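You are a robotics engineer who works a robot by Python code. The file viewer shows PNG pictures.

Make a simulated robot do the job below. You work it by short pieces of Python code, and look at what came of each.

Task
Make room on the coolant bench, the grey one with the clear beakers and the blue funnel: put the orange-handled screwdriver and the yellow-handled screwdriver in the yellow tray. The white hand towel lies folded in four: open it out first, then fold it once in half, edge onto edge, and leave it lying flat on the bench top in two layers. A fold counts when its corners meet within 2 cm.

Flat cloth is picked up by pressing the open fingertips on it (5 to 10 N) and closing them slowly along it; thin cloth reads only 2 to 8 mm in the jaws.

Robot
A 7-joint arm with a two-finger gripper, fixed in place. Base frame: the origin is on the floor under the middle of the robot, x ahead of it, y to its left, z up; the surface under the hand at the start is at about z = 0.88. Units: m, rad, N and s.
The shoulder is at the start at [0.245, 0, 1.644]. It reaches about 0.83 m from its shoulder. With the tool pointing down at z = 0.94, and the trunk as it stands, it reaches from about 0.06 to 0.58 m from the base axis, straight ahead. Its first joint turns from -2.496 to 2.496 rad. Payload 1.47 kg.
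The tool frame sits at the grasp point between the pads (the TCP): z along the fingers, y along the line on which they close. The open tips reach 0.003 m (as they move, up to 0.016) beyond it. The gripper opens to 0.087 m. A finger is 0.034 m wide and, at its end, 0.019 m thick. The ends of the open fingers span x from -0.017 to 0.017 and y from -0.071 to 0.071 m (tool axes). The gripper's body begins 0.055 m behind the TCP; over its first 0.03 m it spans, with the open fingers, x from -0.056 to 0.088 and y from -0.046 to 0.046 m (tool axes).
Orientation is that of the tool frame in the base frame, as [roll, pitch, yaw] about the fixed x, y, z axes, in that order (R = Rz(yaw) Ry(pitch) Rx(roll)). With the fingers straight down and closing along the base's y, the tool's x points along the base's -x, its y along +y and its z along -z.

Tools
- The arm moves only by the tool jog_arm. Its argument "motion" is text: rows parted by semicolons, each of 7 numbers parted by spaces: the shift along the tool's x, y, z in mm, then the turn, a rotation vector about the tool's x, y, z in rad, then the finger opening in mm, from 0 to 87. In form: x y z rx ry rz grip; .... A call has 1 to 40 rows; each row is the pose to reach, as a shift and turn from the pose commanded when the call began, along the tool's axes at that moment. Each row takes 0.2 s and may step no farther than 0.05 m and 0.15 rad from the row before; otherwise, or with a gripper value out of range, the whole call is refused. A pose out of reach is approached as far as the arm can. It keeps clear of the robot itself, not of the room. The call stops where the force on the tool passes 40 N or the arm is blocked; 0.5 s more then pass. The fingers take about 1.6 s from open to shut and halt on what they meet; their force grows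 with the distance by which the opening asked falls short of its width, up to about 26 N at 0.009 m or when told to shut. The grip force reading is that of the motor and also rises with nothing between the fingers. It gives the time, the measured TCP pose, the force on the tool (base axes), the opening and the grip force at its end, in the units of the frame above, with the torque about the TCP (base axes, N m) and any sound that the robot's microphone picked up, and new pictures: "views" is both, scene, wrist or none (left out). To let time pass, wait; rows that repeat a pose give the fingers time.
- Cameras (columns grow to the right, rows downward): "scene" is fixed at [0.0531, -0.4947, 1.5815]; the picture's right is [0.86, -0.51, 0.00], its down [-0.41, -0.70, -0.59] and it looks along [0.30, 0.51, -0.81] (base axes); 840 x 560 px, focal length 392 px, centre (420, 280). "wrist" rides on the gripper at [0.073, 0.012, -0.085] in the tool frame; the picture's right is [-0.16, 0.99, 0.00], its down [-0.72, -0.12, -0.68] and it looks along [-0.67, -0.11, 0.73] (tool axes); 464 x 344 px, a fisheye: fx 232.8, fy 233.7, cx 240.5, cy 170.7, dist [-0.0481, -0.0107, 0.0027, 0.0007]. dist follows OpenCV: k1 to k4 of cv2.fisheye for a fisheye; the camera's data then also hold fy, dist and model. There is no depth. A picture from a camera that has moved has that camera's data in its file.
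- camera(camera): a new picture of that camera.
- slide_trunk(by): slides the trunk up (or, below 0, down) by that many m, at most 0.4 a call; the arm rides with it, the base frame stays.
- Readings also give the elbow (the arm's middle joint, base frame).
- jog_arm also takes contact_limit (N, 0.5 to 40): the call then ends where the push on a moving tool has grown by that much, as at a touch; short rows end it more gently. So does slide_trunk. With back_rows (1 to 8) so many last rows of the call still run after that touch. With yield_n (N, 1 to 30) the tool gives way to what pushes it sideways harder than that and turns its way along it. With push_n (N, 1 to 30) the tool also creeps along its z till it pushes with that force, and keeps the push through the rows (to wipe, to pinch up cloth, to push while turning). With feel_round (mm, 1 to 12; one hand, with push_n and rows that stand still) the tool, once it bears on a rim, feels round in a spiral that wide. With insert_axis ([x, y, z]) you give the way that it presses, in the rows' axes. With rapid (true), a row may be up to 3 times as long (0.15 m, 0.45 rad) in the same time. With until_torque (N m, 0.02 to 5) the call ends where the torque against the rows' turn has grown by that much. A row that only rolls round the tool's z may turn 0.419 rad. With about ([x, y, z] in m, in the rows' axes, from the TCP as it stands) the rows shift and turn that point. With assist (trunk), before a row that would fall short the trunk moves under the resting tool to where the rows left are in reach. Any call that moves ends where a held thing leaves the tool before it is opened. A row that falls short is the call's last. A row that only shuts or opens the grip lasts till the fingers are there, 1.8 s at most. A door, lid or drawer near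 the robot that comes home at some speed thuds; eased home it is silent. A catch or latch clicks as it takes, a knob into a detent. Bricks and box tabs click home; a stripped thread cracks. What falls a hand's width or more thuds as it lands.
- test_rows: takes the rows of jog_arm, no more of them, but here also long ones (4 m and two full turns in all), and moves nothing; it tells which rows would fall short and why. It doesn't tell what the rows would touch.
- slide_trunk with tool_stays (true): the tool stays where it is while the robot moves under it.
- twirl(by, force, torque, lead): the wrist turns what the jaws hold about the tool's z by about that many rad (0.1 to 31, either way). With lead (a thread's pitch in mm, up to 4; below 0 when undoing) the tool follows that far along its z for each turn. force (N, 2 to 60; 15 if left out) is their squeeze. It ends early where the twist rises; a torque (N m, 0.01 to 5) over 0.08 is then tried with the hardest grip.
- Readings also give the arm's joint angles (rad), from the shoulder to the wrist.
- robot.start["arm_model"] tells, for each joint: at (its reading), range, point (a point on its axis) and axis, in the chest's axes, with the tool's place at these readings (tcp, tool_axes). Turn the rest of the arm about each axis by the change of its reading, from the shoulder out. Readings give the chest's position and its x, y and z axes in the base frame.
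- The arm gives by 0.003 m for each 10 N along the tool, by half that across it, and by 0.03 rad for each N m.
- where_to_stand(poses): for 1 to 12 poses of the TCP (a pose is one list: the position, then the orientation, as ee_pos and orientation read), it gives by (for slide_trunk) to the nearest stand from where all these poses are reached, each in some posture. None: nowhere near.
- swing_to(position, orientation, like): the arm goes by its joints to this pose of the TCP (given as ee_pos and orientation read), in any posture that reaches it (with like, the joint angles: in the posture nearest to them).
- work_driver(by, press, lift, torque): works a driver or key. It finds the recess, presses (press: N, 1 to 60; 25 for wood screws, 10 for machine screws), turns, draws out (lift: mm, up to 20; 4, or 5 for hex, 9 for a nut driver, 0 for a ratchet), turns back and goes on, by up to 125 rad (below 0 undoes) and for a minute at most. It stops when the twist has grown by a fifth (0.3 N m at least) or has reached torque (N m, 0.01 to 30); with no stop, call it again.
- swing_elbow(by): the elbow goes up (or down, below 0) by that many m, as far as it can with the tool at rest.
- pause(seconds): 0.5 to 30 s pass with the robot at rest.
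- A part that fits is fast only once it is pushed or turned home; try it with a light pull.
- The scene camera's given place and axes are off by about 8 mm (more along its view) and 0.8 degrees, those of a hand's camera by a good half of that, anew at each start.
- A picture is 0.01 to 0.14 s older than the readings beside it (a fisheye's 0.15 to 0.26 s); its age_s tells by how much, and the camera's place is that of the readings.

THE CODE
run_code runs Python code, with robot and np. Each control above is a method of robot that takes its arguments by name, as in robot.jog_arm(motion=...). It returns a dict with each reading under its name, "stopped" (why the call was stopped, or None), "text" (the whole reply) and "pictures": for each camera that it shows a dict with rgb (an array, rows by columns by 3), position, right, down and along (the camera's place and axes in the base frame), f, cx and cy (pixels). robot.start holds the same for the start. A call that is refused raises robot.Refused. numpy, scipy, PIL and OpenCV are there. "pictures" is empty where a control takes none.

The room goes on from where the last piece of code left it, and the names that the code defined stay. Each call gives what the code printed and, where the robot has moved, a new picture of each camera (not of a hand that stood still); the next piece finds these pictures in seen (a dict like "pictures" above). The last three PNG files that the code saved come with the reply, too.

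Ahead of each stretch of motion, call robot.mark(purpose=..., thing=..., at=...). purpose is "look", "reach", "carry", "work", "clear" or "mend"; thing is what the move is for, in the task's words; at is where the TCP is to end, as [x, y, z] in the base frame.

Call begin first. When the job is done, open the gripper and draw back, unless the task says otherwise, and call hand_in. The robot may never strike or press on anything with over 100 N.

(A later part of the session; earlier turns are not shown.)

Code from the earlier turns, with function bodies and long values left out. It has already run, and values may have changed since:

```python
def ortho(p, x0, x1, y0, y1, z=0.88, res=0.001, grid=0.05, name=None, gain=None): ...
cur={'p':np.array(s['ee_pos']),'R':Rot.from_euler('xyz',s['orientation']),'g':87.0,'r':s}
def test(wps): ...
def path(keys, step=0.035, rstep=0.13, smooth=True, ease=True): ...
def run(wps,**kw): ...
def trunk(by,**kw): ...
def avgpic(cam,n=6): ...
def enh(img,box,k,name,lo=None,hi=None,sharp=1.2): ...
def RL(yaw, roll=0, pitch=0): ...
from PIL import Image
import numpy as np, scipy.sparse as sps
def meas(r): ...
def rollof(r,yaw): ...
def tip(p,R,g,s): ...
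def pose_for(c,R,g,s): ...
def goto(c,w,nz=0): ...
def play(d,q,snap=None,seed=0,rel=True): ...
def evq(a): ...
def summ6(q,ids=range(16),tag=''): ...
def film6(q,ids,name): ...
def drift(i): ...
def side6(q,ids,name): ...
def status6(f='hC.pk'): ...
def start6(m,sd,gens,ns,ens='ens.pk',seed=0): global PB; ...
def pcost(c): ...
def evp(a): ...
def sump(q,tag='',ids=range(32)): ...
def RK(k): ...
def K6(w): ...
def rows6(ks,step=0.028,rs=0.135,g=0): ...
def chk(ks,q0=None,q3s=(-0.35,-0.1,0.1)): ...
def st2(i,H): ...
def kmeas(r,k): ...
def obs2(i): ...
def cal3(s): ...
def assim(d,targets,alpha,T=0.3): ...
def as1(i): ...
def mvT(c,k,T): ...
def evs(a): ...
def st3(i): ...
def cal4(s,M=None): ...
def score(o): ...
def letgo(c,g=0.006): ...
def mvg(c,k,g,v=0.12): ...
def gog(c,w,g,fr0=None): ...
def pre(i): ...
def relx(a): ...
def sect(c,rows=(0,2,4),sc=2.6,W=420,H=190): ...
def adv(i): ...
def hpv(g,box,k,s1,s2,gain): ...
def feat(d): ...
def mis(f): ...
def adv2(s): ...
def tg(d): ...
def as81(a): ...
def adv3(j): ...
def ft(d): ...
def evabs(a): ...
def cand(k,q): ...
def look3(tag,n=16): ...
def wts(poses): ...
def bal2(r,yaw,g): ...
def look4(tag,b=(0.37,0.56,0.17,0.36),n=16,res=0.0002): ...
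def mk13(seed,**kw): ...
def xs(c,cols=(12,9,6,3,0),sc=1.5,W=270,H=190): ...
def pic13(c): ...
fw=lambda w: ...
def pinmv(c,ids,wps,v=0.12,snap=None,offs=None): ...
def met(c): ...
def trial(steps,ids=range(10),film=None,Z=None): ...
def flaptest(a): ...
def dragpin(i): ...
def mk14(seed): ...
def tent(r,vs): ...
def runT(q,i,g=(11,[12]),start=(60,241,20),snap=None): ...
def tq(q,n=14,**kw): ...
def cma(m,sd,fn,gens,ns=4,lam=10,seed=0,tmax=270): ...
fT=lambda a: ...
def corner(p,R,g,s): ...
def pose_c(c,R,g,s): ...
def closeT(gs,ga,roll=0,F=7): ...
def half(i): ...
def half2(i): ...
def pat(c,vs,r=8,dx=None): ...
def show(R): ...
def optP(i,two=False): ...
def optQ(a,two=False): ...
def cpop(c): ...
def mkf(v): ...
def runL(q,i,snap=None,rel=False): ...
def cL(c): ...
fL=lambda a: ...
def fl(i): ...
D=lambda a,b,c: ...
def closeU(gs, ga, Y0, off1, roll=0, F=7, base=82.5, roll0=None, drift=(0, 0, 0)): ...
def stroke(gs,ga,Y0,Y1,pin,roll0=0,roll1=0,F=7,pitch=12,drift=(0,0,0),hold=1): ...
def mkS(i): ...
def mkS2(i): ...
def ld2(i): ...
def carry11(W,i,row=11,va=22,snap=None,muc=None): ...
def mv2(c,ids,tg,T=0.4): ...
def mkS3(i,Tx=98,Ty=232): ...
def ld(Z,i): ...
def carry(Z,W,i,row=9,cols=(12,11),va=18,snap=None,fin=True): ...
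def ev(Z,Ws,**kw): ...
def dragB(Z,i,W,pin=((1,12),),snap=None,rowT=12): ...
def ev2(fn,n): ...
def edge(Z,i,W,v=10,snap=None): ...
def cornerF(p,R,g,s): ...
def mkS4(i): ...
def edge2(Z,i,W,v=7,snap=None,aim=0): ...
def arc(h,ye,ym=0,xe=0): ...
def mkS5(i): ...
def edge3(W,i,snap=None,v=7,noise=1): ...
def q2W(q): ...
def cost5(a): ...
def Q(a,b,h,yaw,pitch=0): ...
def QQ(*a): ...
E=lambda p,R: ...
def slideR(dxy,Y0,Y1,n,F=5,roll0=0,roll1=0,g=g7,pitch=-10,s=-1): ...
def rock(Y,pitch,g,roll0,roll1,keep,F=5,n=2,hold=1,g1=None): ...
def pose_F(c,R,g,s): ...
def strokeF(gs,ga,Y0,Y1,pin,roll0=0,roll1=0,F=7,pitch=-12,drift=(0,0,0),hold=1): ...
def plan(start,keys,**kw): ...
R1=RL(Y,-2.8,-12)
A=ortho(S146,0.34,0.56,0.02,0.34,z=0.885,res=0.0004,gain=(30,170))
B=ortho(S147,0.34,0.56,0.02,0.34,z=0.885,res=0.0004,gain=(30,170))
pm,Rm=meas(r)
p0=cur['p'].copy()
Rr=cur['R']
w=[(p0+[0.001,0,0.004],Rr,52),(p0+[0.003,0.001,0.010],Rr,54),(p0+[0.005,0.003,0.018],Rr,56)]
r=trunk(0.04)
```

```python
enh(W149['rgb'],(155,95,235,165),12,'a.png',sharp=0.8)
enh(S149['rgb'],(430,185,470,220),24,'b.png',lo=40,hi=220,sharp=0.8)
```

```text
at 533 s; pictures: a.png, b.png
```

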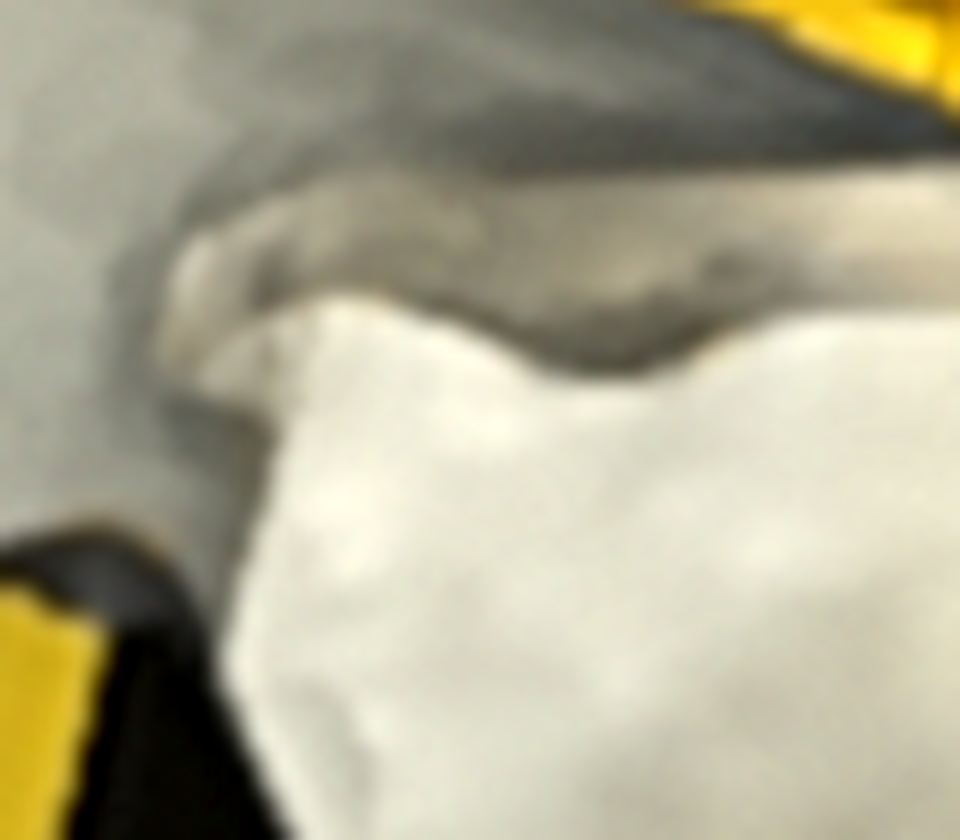

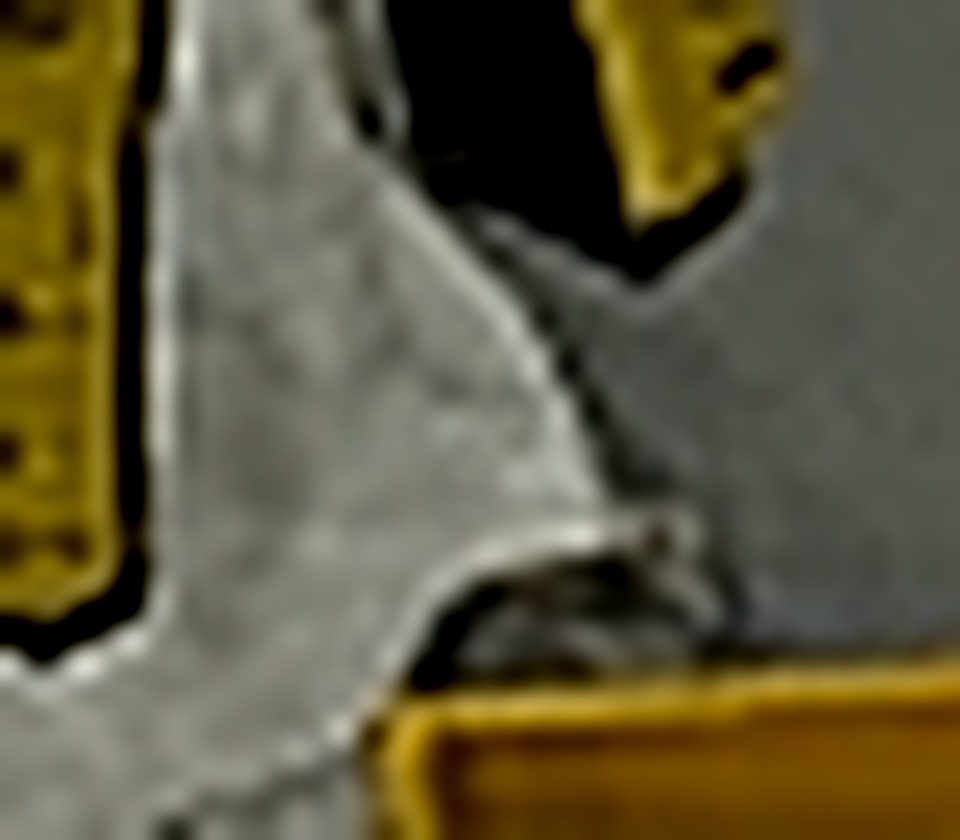

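```python
Y=93;g=11;R1=RL(Y,-1.2,0);cp=np.array([0.432,0.100,0.8835]);p1=pose_for(cp,R1,g,1);print(p1,tip(p1,R1,g,-1))
robot.mark(purpose='work',thing='white hand towel',at=[float(v) for v in p1])
ph=p1+[0,0,0.062]
w=path([(ph,R1,g)],rstep=0.06);t=test(w);print(len(w),t)
if t.startswith('every'):
    r=run(w);r=trunk(-0.046)
    Re=RL(Y,-0.9,0);pe=pose_for(cp,Re,66,1)
    print(test([(p1+[0,0,0.01],R1,g),(p1-[0,0,0.002],R1,g),(pe-[0,0,0.002],Re,66)]))
    look4(150,b=(0.38,0.56,0.03,0.22),res=0.0002)
```

```text
[0.45054073 0.10097168 0.90035092] [0.46976987 0.10197944 0.88429225]
6 every row is in reach
{'stopped': None, 'time': 534.5, 'ee_pos': [0.4516, 0.1008, 0.962], 'orientation': [-3.119, -0.005, -1.52], 'wrist_force': [0.1, 0.1, -1.3], 'opening': 0.0131, 'gripper_force': 5.1, 'elbow': [0.437, 0.1202, 1.3295], 'joint angles': [-0.799, 0.33, 0.14, -0.255, -1.356, 0.047, 0.298], 'chest position': [-0.0003, 0.0011, 1.6087]}
['ft_torque: [0.01, -0.01, 0.02]', "joints allow a turn about the tool's z of: [6.283, -4.363]"]
{'stopped': None, 'time': 535.7, 'ee_pos': [0.4516, 0.1005, 0.9158], 'orientation': [-3.119, -0.006, -1.52], 'wrist_force': [-0.9, -0.1, -1.0], 'opening': 0.0131, 'gripper_force': 5.2, 'elbow': [0.4327, 0.1252, 1.2874], 'joint angles': [-0.862, 0.328, 0.166, -0.255, -1.401, 0.056, 0.365], 'chest position': [0.0003, 0.0005, 1.5628]}
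['ft_torque: [-0.01, -0.01, -0.01]']
every row is in reach
at 536 s; pictures: scene, wrist, a.png, b.png, c.png
```

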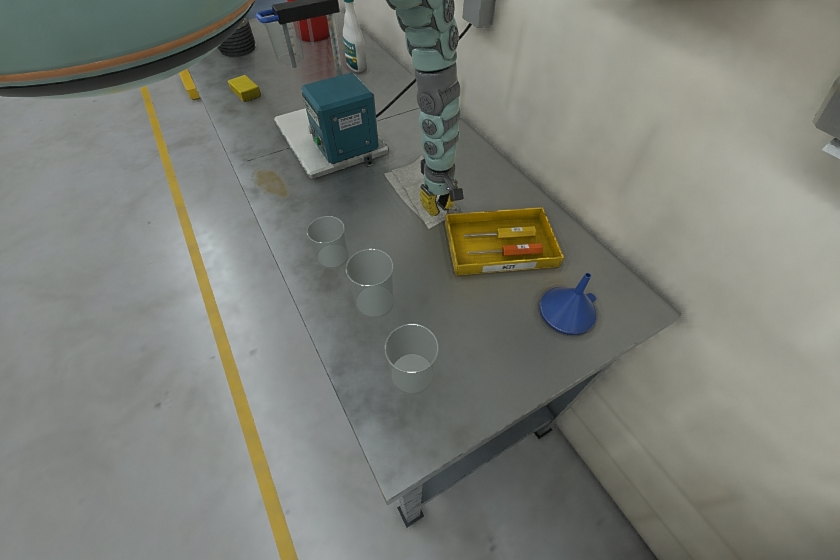

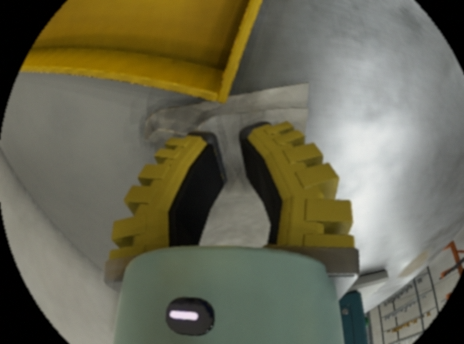

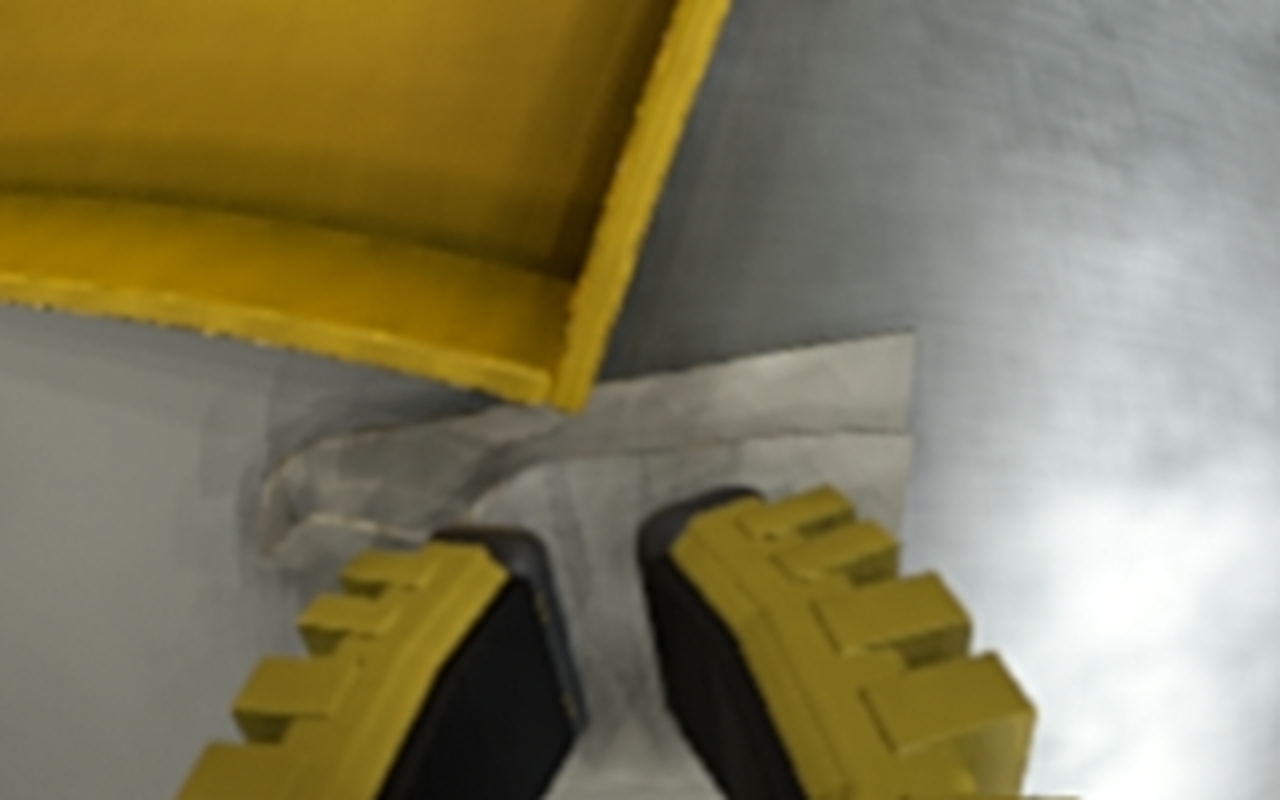

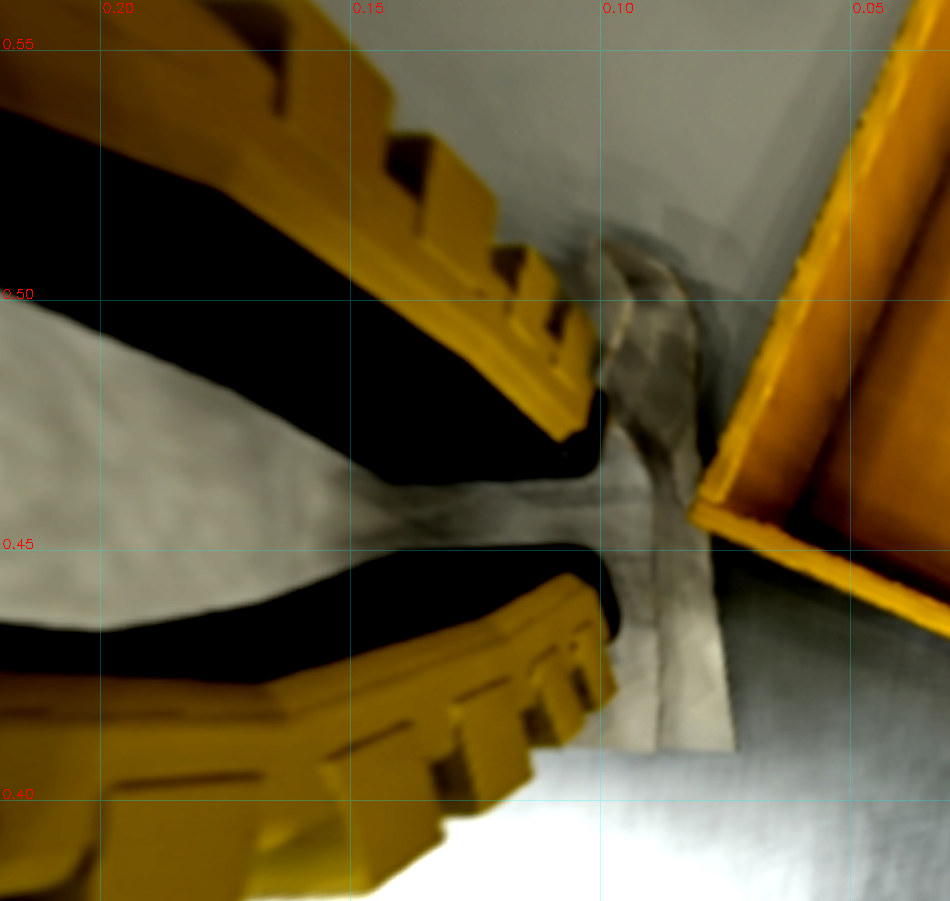

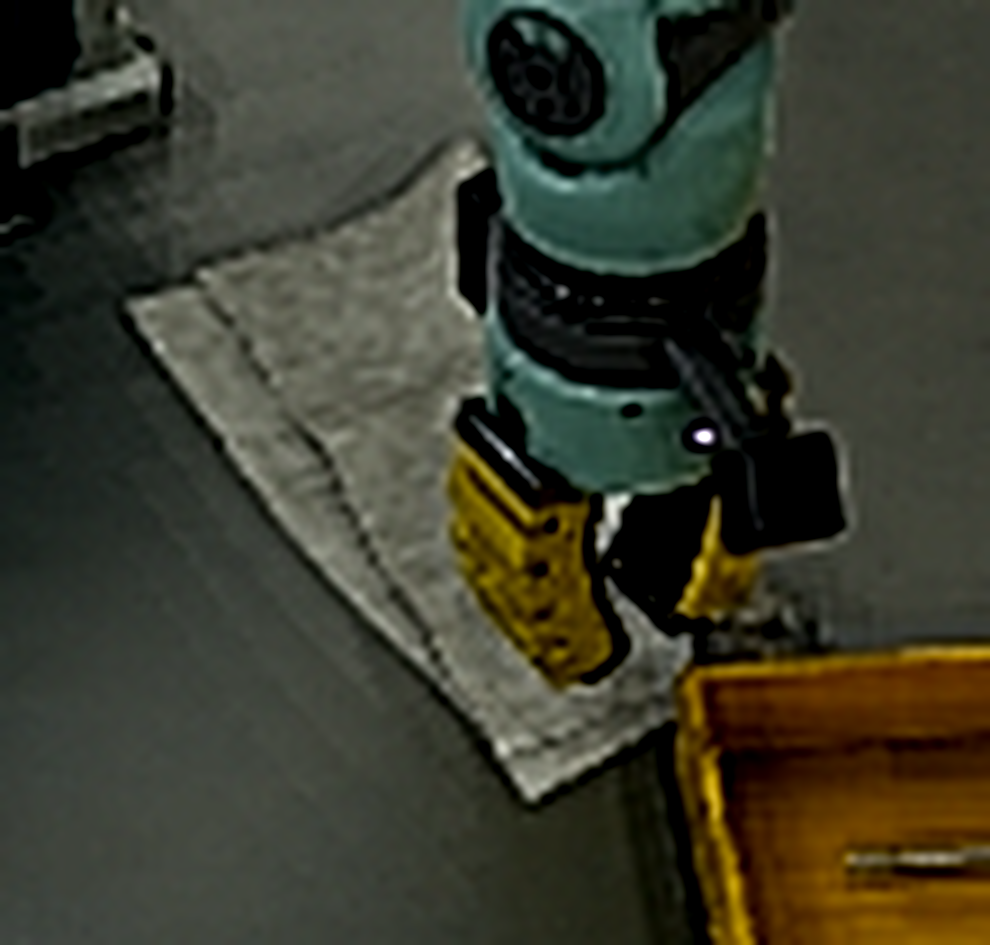

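```python
def strokeC(gs,ga,Y0,Y1,pin,roll0=0,roll1=0,F=7,pitch=0,drift=(0,0,0),hold=1):
    p0=cur['p'].copy();cf=tip(p0,RL(Y0,roll0,pitch),ga,pin);wps=[]
    gs=list(gs)+[gs[-1]]*hold;prev=[ga]+gs[:-1]
    for g,gl in zip(gs,prev):
        f=(gl-ga)/(gs[-1]-ga);Yk=Y0+(Y1-Y0)*f;Rk=RL(Yk,roll0+(roll1-roll0)*f,pitch);wps.append((pose_for(cf+np.array(drift)*f,Rk,gl,pin),Rk,g))
    r=run(wps,push_n=F);print(bal2(r,Y1,gs[-1]),rollof(r,Y1));return r
p1=pose_for(np.array([0.429,0.100,0.8835]),R1,g,1)
pa=p1+[0,0,0.007];pb=p1-[0,0,0.005]
r=run([(pa*(1-f)+pb*f,R1,g) for f in (0,0.33,0.66,1)],contact_limit=4)
print(r['ee_pos'],bal2(r,Y,g),rollof(r,Y))
cur['R']=R1
r=strokeC([11,11,15,19,23,27,31,35,39],11,93,93,1,roll0=-1.2,roll1=-1.2,F=6.5)
look4(151,b=(0.38,0.56,0.03,0.22),res=0.0002)
```

```text
{'stopped': "stopped in row 4: the force on the tool changed by as much as was asked; the commanded pose now lies on the row's line, as far along as the tool got", 'time': 537.5, 'ee_pos': [0.4467, 0.1001, 0.8979], 'orientation': [-3.123, 0.003, -1.519], 'wrist_force': [0.6, 0.1, 3.1], 'opening': 0.0131, 'gripper_force': 4.6, 'elbow': [0.4285, 0.1099, 1.2691], 'joint angles': [-0.693, 0.3, 0.086, -0.215, -1.847, 0.035, 0.787], 'chest position': [-0.0006, 0.0007, 1.5619]}
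['ft_torque: [-0.01, -0.01, 0.01]', "joints allow a turn about the tool's z of: [6.283, -4.712]", "stopped in row 4: the force on the tool changed by as much as was asked; the commanded pose now lies on the row's line, as far along as the tool got"]
[0.4467, 0.1001, 0.8979] (np.float64(3.1), np.float64(0.2), np.float64(-0.6), 'half span', 18.9) (np.float64(-1.0653158873351312), np.float64(0.17125703966283146))
{'stopped': None, 'time': 539.9, 'ee_pos': [0.4614, 0.1016, 0.8969], 'orientation': [-3.125, 0.005, -1.519], 'wrist_force': [-2.2, 0.6, 8.6], 'opening': 0.0411, 'gripper_force': 3.5, 'elbow': [0.4198, 0.1112, 1.2655], 'joint angles': [-0.878, 0.278, 0.162, -0.176, -2.142, 0.084, 1.171], 'chest position': [-0.0006, 0.0008, 1.562]}
['ft_torque: [-0.03, 0.15, -0.01]', "joints allow a turn about the tool's z of: [1.745, -4.712]"]
(np.float64(8.6), np.float64(13.8), np.float64(2.2), 'half span', 33.3) (np.float64(-0.9508066704170302), np.float64(0.2859024864416535))
at 540 s; pictures: scene, wrist, a.png, b.png, c.png
```

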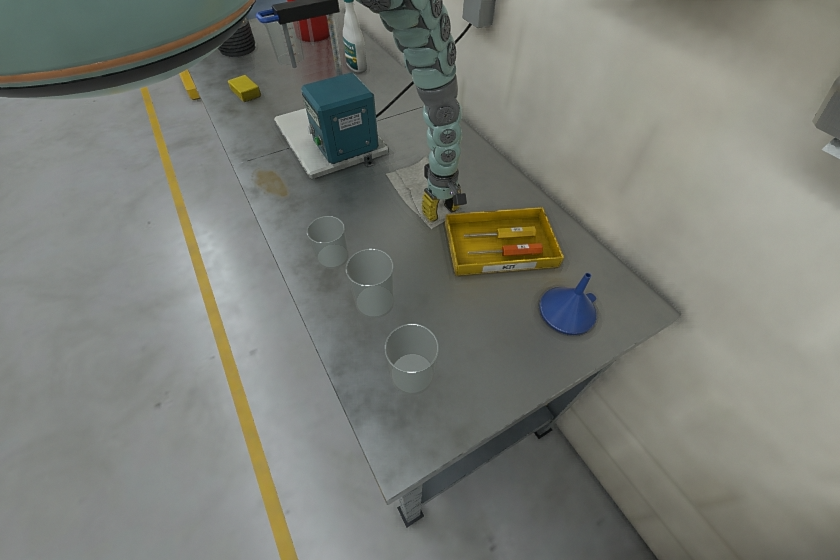

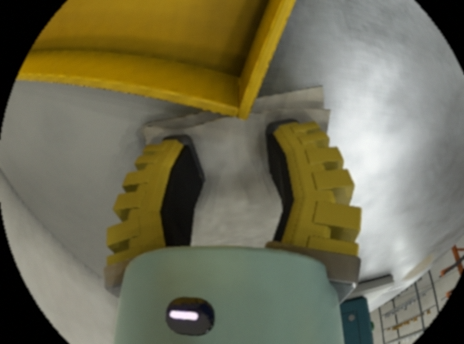

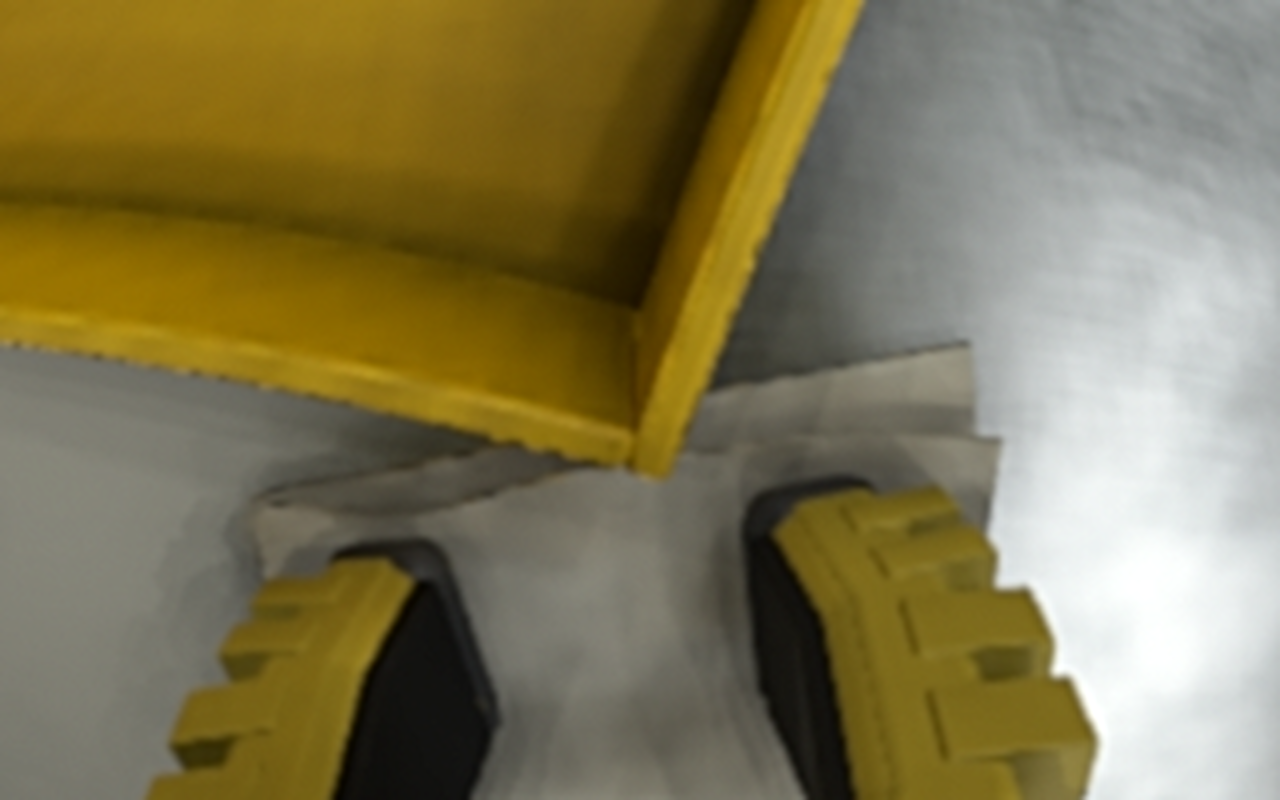

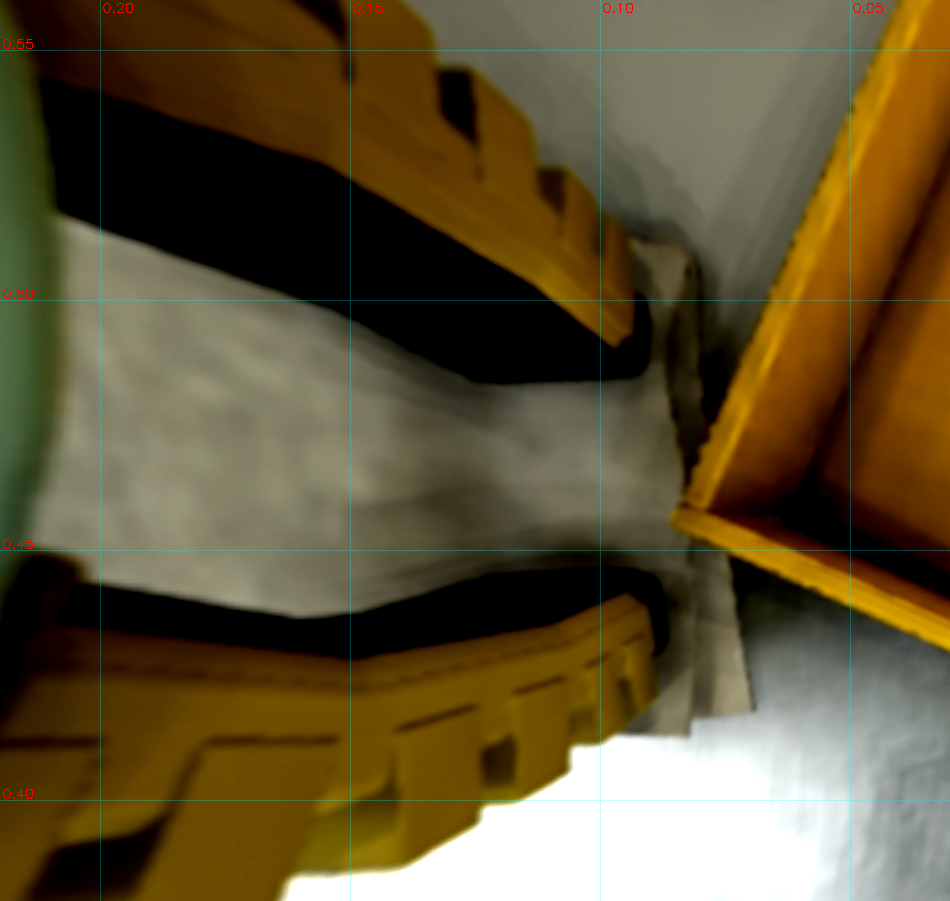

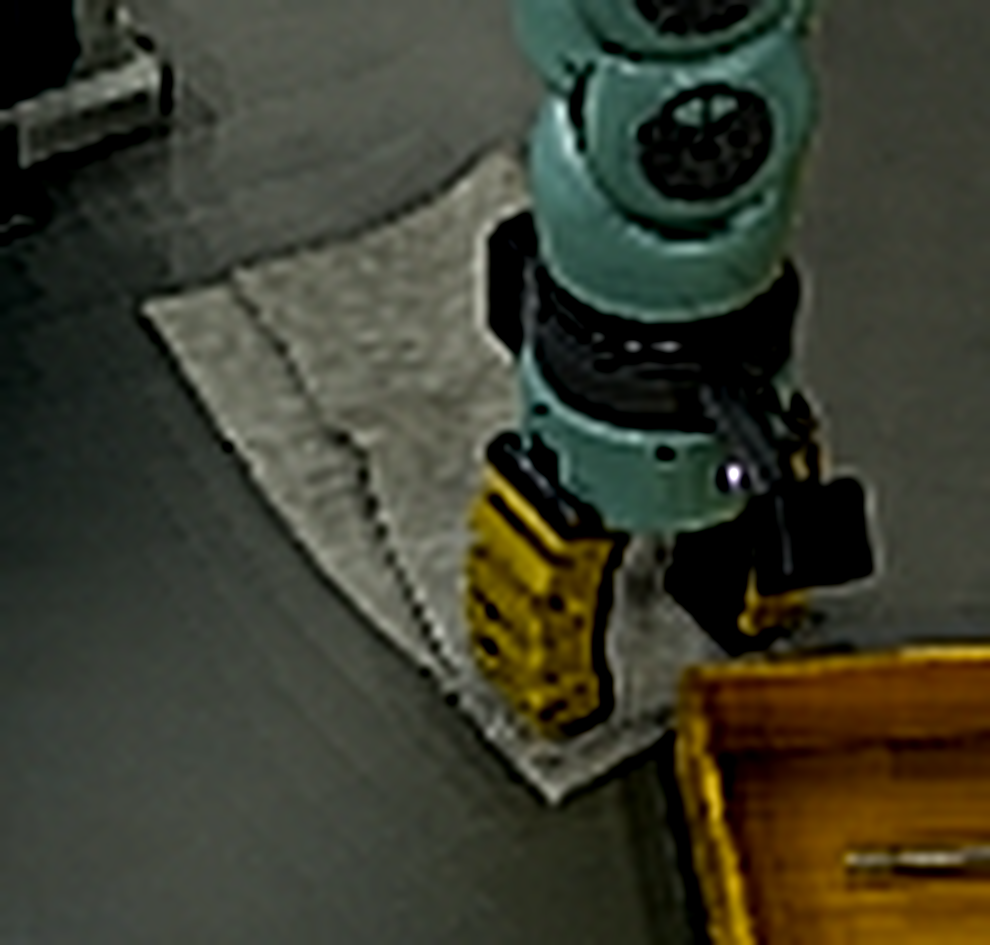

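```python
Wz=avgpic('wrist',40)
enh(Wz['rgb'],(132,100,212,160),14,'a.png',lo=50,hi=170,sharp=1.0)
enh(W150['rgb'],(132,90,212,150),14,'b.png',lo=50,hi=170,sharp=1.0)
Image.fromarray(ortho(S151,0.36,0.60,0.02,0.36,z=0.885,res=0.0003,gain=(30,170))).save('c.png')
```

```text
at 540 s; pictures: a.png, b.png, c.png
```

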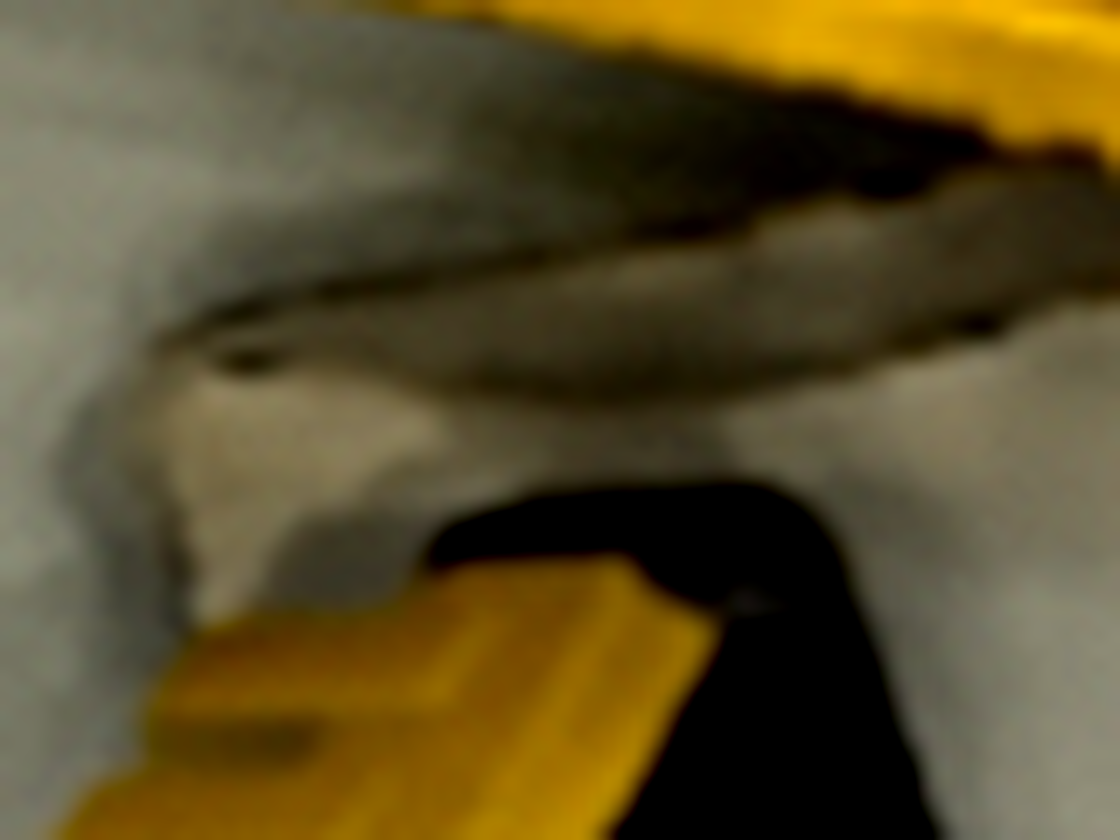

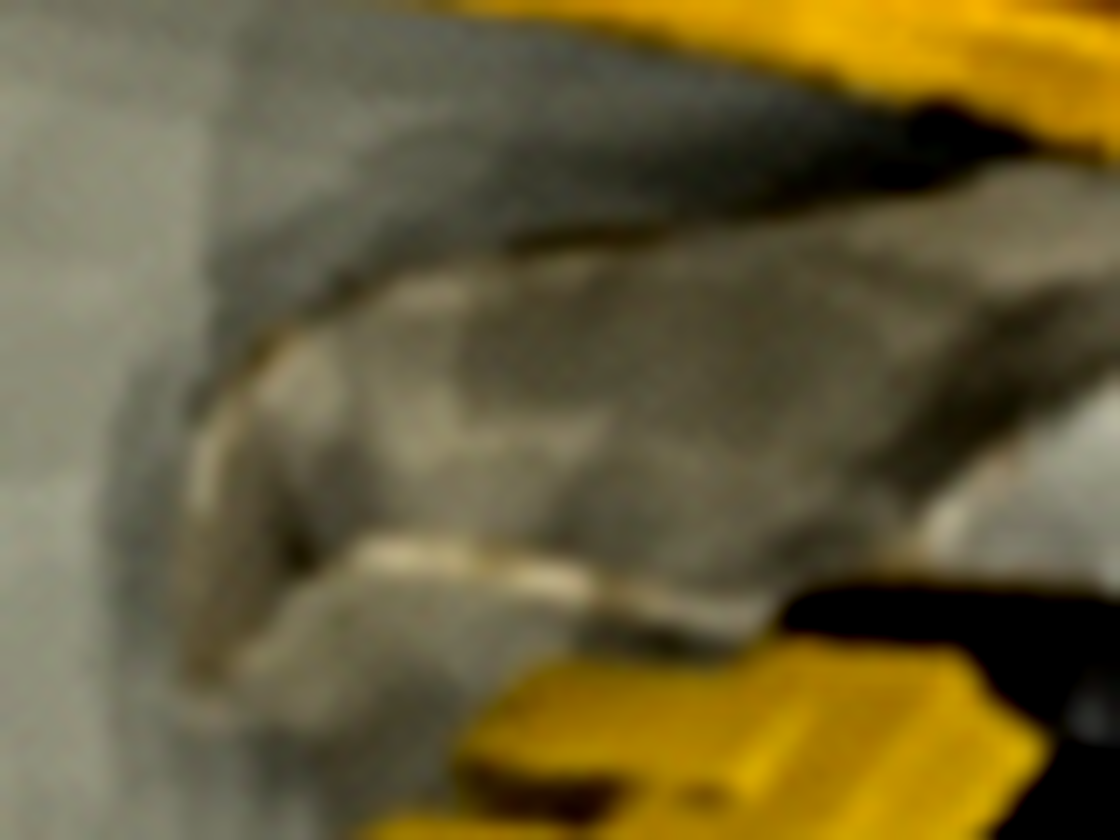

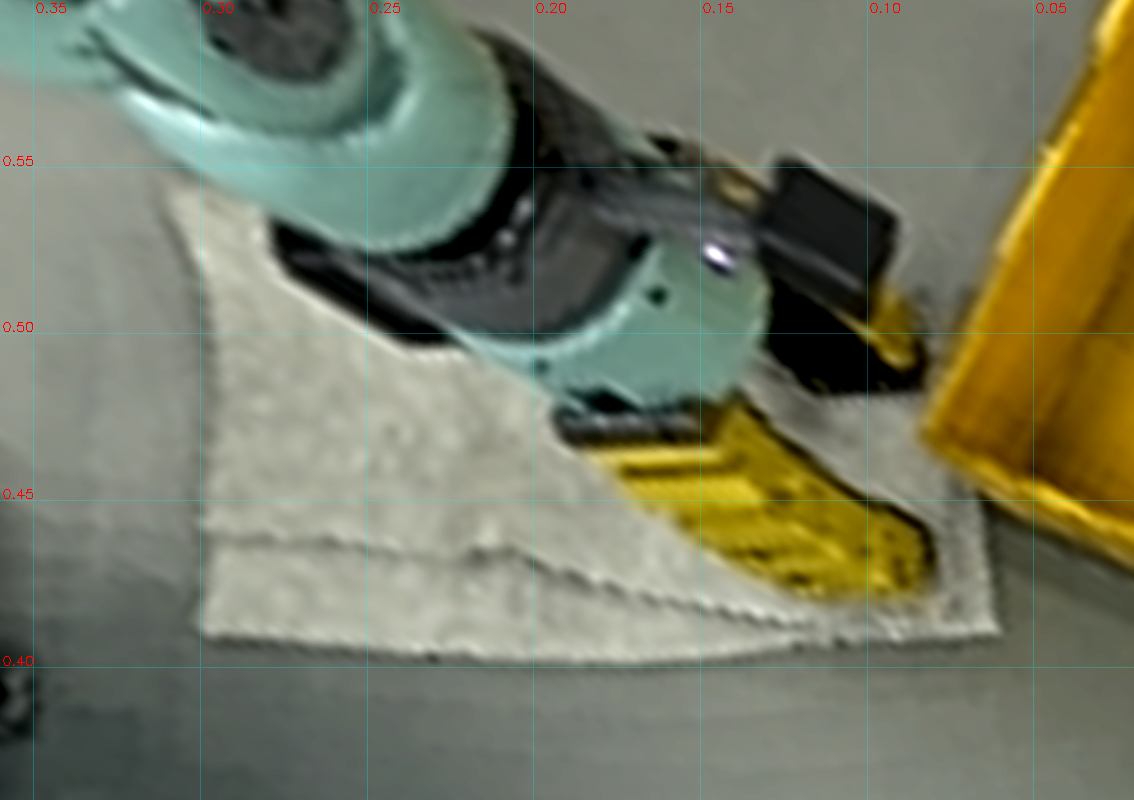

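```python
robot.mark(purpose='clear',thing='white hand towel',at=[0.466,0.105,0.965])
p0=cur['p'].copy();Rr=cur['R']
w=[(p0+[0.001,0,0.004],Rr,43),(p0+[0.003,0.001,0.010],Rr,48),(p0+[0.005,0.003,0.018],Rr,56)];print(test(w))
r=run(w);print(r['stopped'])
r=trunk(0.05)
look4(152,b=(0.37,0.58,0.03,0.34),res=0.0003)
Image.fromarray(ortho(S152,0.36,0.58,0.02,0.34,z=0.885,res=0.0003,gain=(30,170))).save('c.png')
```

```text
every row is in reach
{'stopped': None, 'time': 541.2, 'ee_pos': [0.4664, 0.1042, 0.9131], 'orientation': [-3.118, 0.007, -1.521], 'wrist_force': [-0.3, -0.1, 0.2], 'opening': 0.0571, 'gripper_force': 3.7, 'elbow': [0.4333, 0.1192, 1.2827], 'joint angles': [-0.902, 0.314, 0.19, -0.223, -1.843, 0.073, 0.824], 'chest position': [-0.0007, 0.0007, 1.5614]}
['ft_torque: [0.03, -0.01, -0.06]', "joints allow a turn about the tool's z of: [2.269, -4.538]"]
None
{'stopped': None, 'time': 542.4, 'ee_pos': [0.4652, 0.1041, 0.9635], 'orientation': [-3.12, 0.004, -1.522], 'wrist_force': [-1.1, 0.1, -0.1], 'opening': 0.0571, 'gripper_force': 3.6, 'elbow': [0.434, 0.1206, 1.332], 'joint angles': [-0.906, 0.312, 0.19, -0.22, -1.862, 0.075, 0.85], 'chest position': [-0.0006, 0.0002, 1.6135]}
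['ft_torque: [0.04, 0.01, 0.0]']
at 542 s; pictures: scene, wrist, a.png, b.png, c.png
```

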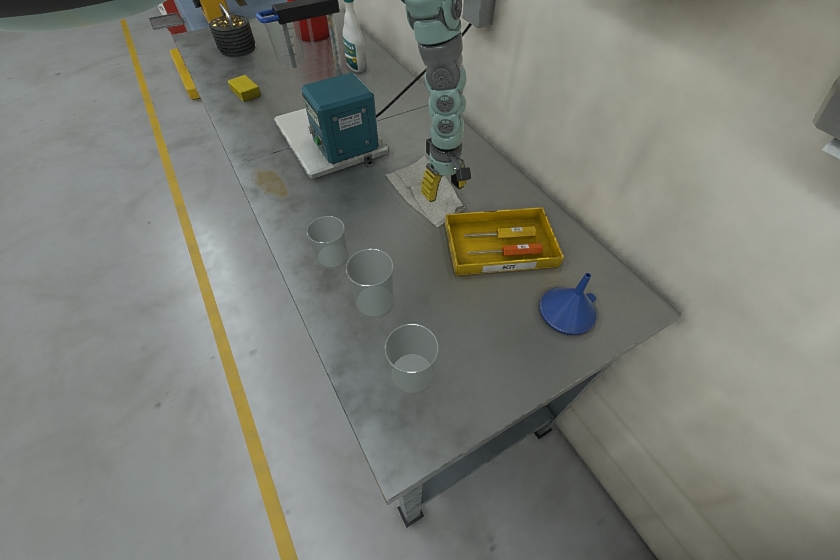

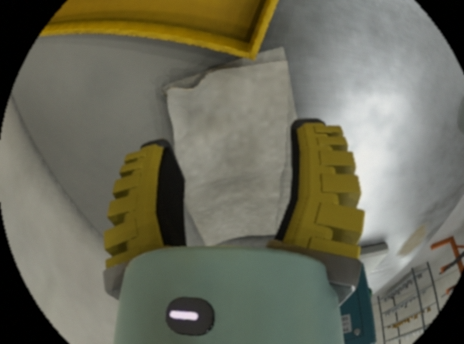

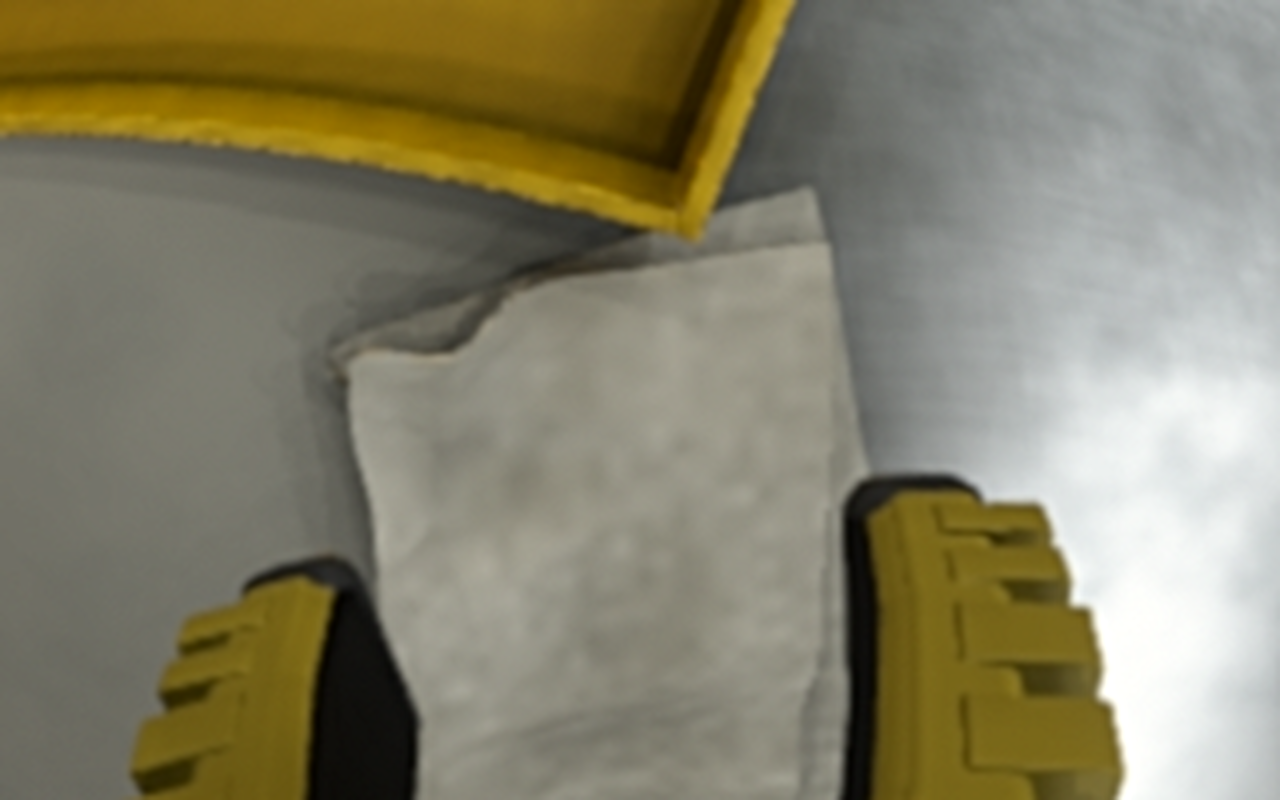

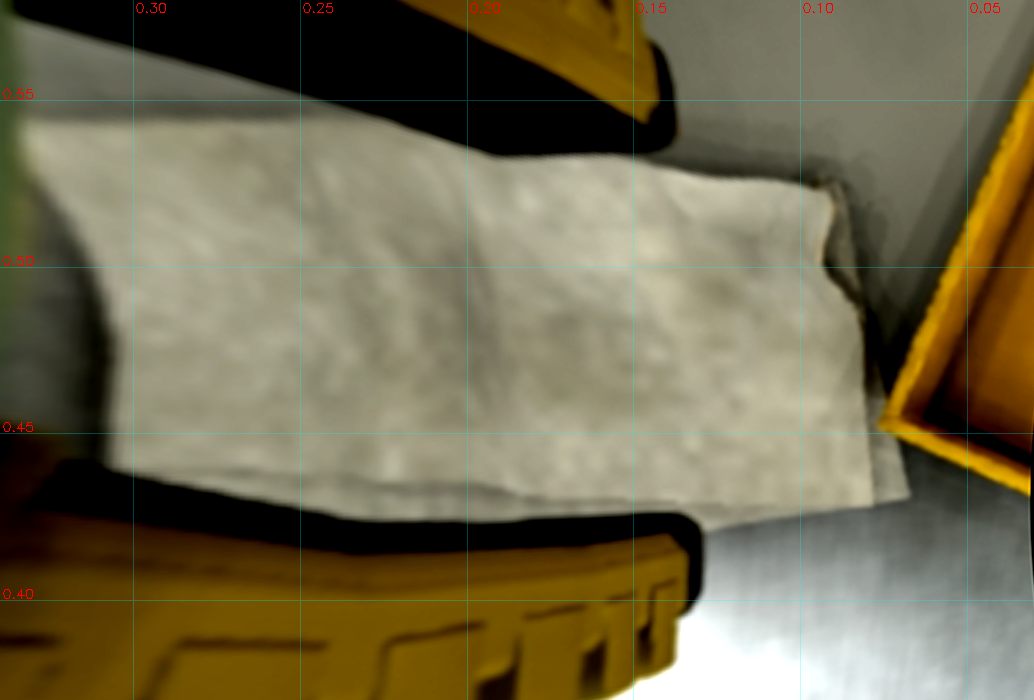

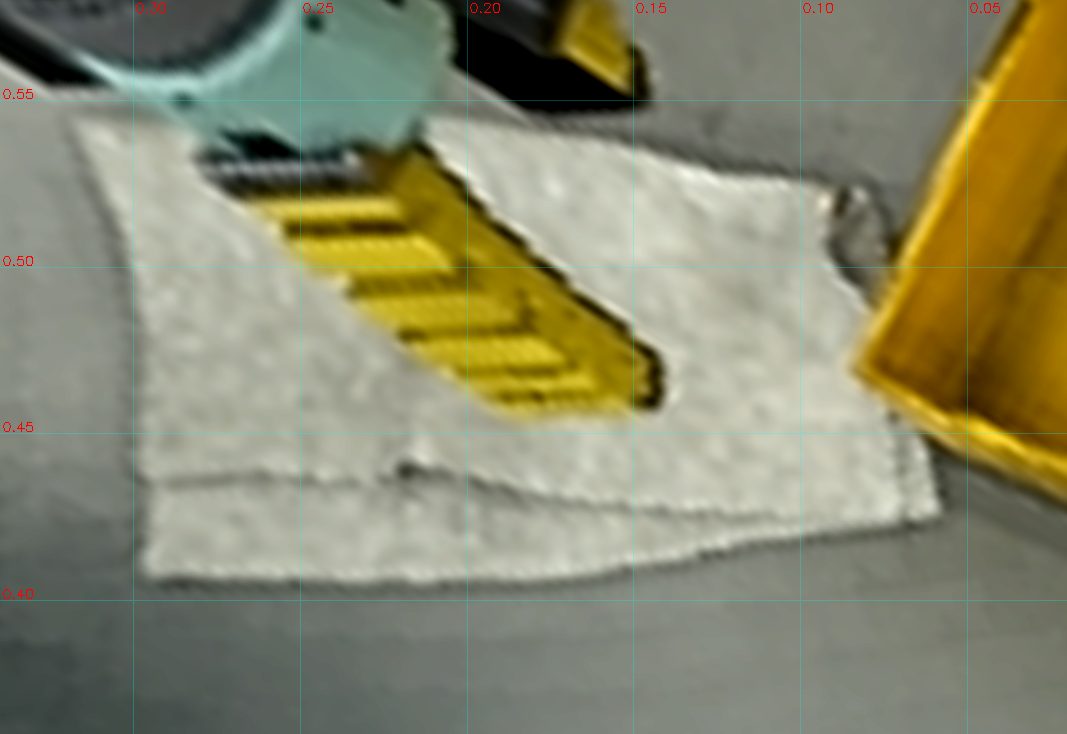

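```python
Y=90;g=69;R1=RL(Y,-3.0,0);cp=np.array([0.459,0.258,0.8835]);p1=pose_for(cp,R1,g,1);print(p1,tip(p1,R1,g,-1))
robot.mark(purpose='work',thing='white hand towel',at=[float(v) for v in p1])
for dz in (0.135,0.145,0.125,0.115):
    ph=p1+[0,0,dz]
    w=path([(0.5*(cur['p']+ph)-[0,0,0.006],RL(91.5,-2,0),62),(ph,R1,g)]);t=test(w);print(dz,len(w),t)
    if t.startswith('every'): break
if t.startswith('every'):
    r=run(w);r=trunk(-(dz-0.028))
    pm_=pose_for(cp,RL(Y,0,0),35,1);pe=pose_for(cp+[-0.028,0,0],RL(Y,0.5,0),63,1)
    print(test([(p1+[0,0,0.01],R1,g),(p1-[0,0,0.002],R1,g),(pose_for(cp,RL(Y,-6.5,0),50,1),RL(Y,-6.5,0),50),(pm_,RL(Y,0,0),35),(pe,RL(Y,0.5,0),63)]))
    look4(153,b=(0.38,0.60,0.12,0.36),res=0.00025)
```

```text
[0.50725139 0.258      0.89495939] [0.55643628 0.258      0.88860642]
0.135 6 every row is in reach
{'stopped': None, 'time': 544.7, 'ee_pos': [0.5075, 0.2585, 1.0298], 'orientation': [-3.088, 0.006, -1.567], 'wrist_force': [0.1, 0.2, -1.2], 'opening': 0.0695, 'gripper_force': 3.1, 'elbow': [0.4001, 0.1877, 1.3509], 'joint angles': [-1.377, 0.269, 0.29, -0.007, -2.684, 0.295, 2.215], 'chest position': [-0.0, -0.0007, 1.6108]}
['ft_torque: [0.0, 0.0, -0.03]', "joints allow a turn about the tool's z of: [0.698, -5.236]"]
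{'stopped': None, 'time': 546.6, 'ee_pos': [0.5082, 0.258, 0.9228], 'orientation': [-3.088, 0.006, -1.567], 'wrist_force': [-0.3, -0.2, 0.4], 'opening': 0.0695, 'gripper_force': 2.7, 'elbow': [0.4012, 0.1857, 1.2464], 'joint angles': [-1.367, 0.269, 0.284, -0.005, -2.691, 0.295, 2.218], 'chest position': [0.0006, 0.0007, 1.5058]}
['ft_torque: [0.01, 0.0, 0.02]']
would fall short: row 1, 2, 4, 5 (row 1: joint 5 at its end (1 is at the shoulder); short by 0.008 m and 0.0 rad; another posture of the arm reaches the last pose; with assist the robot looks for a place from which the rows are in reach)
at 547 s; pictures: scene, wrist, a.png, b.png, c.png
```

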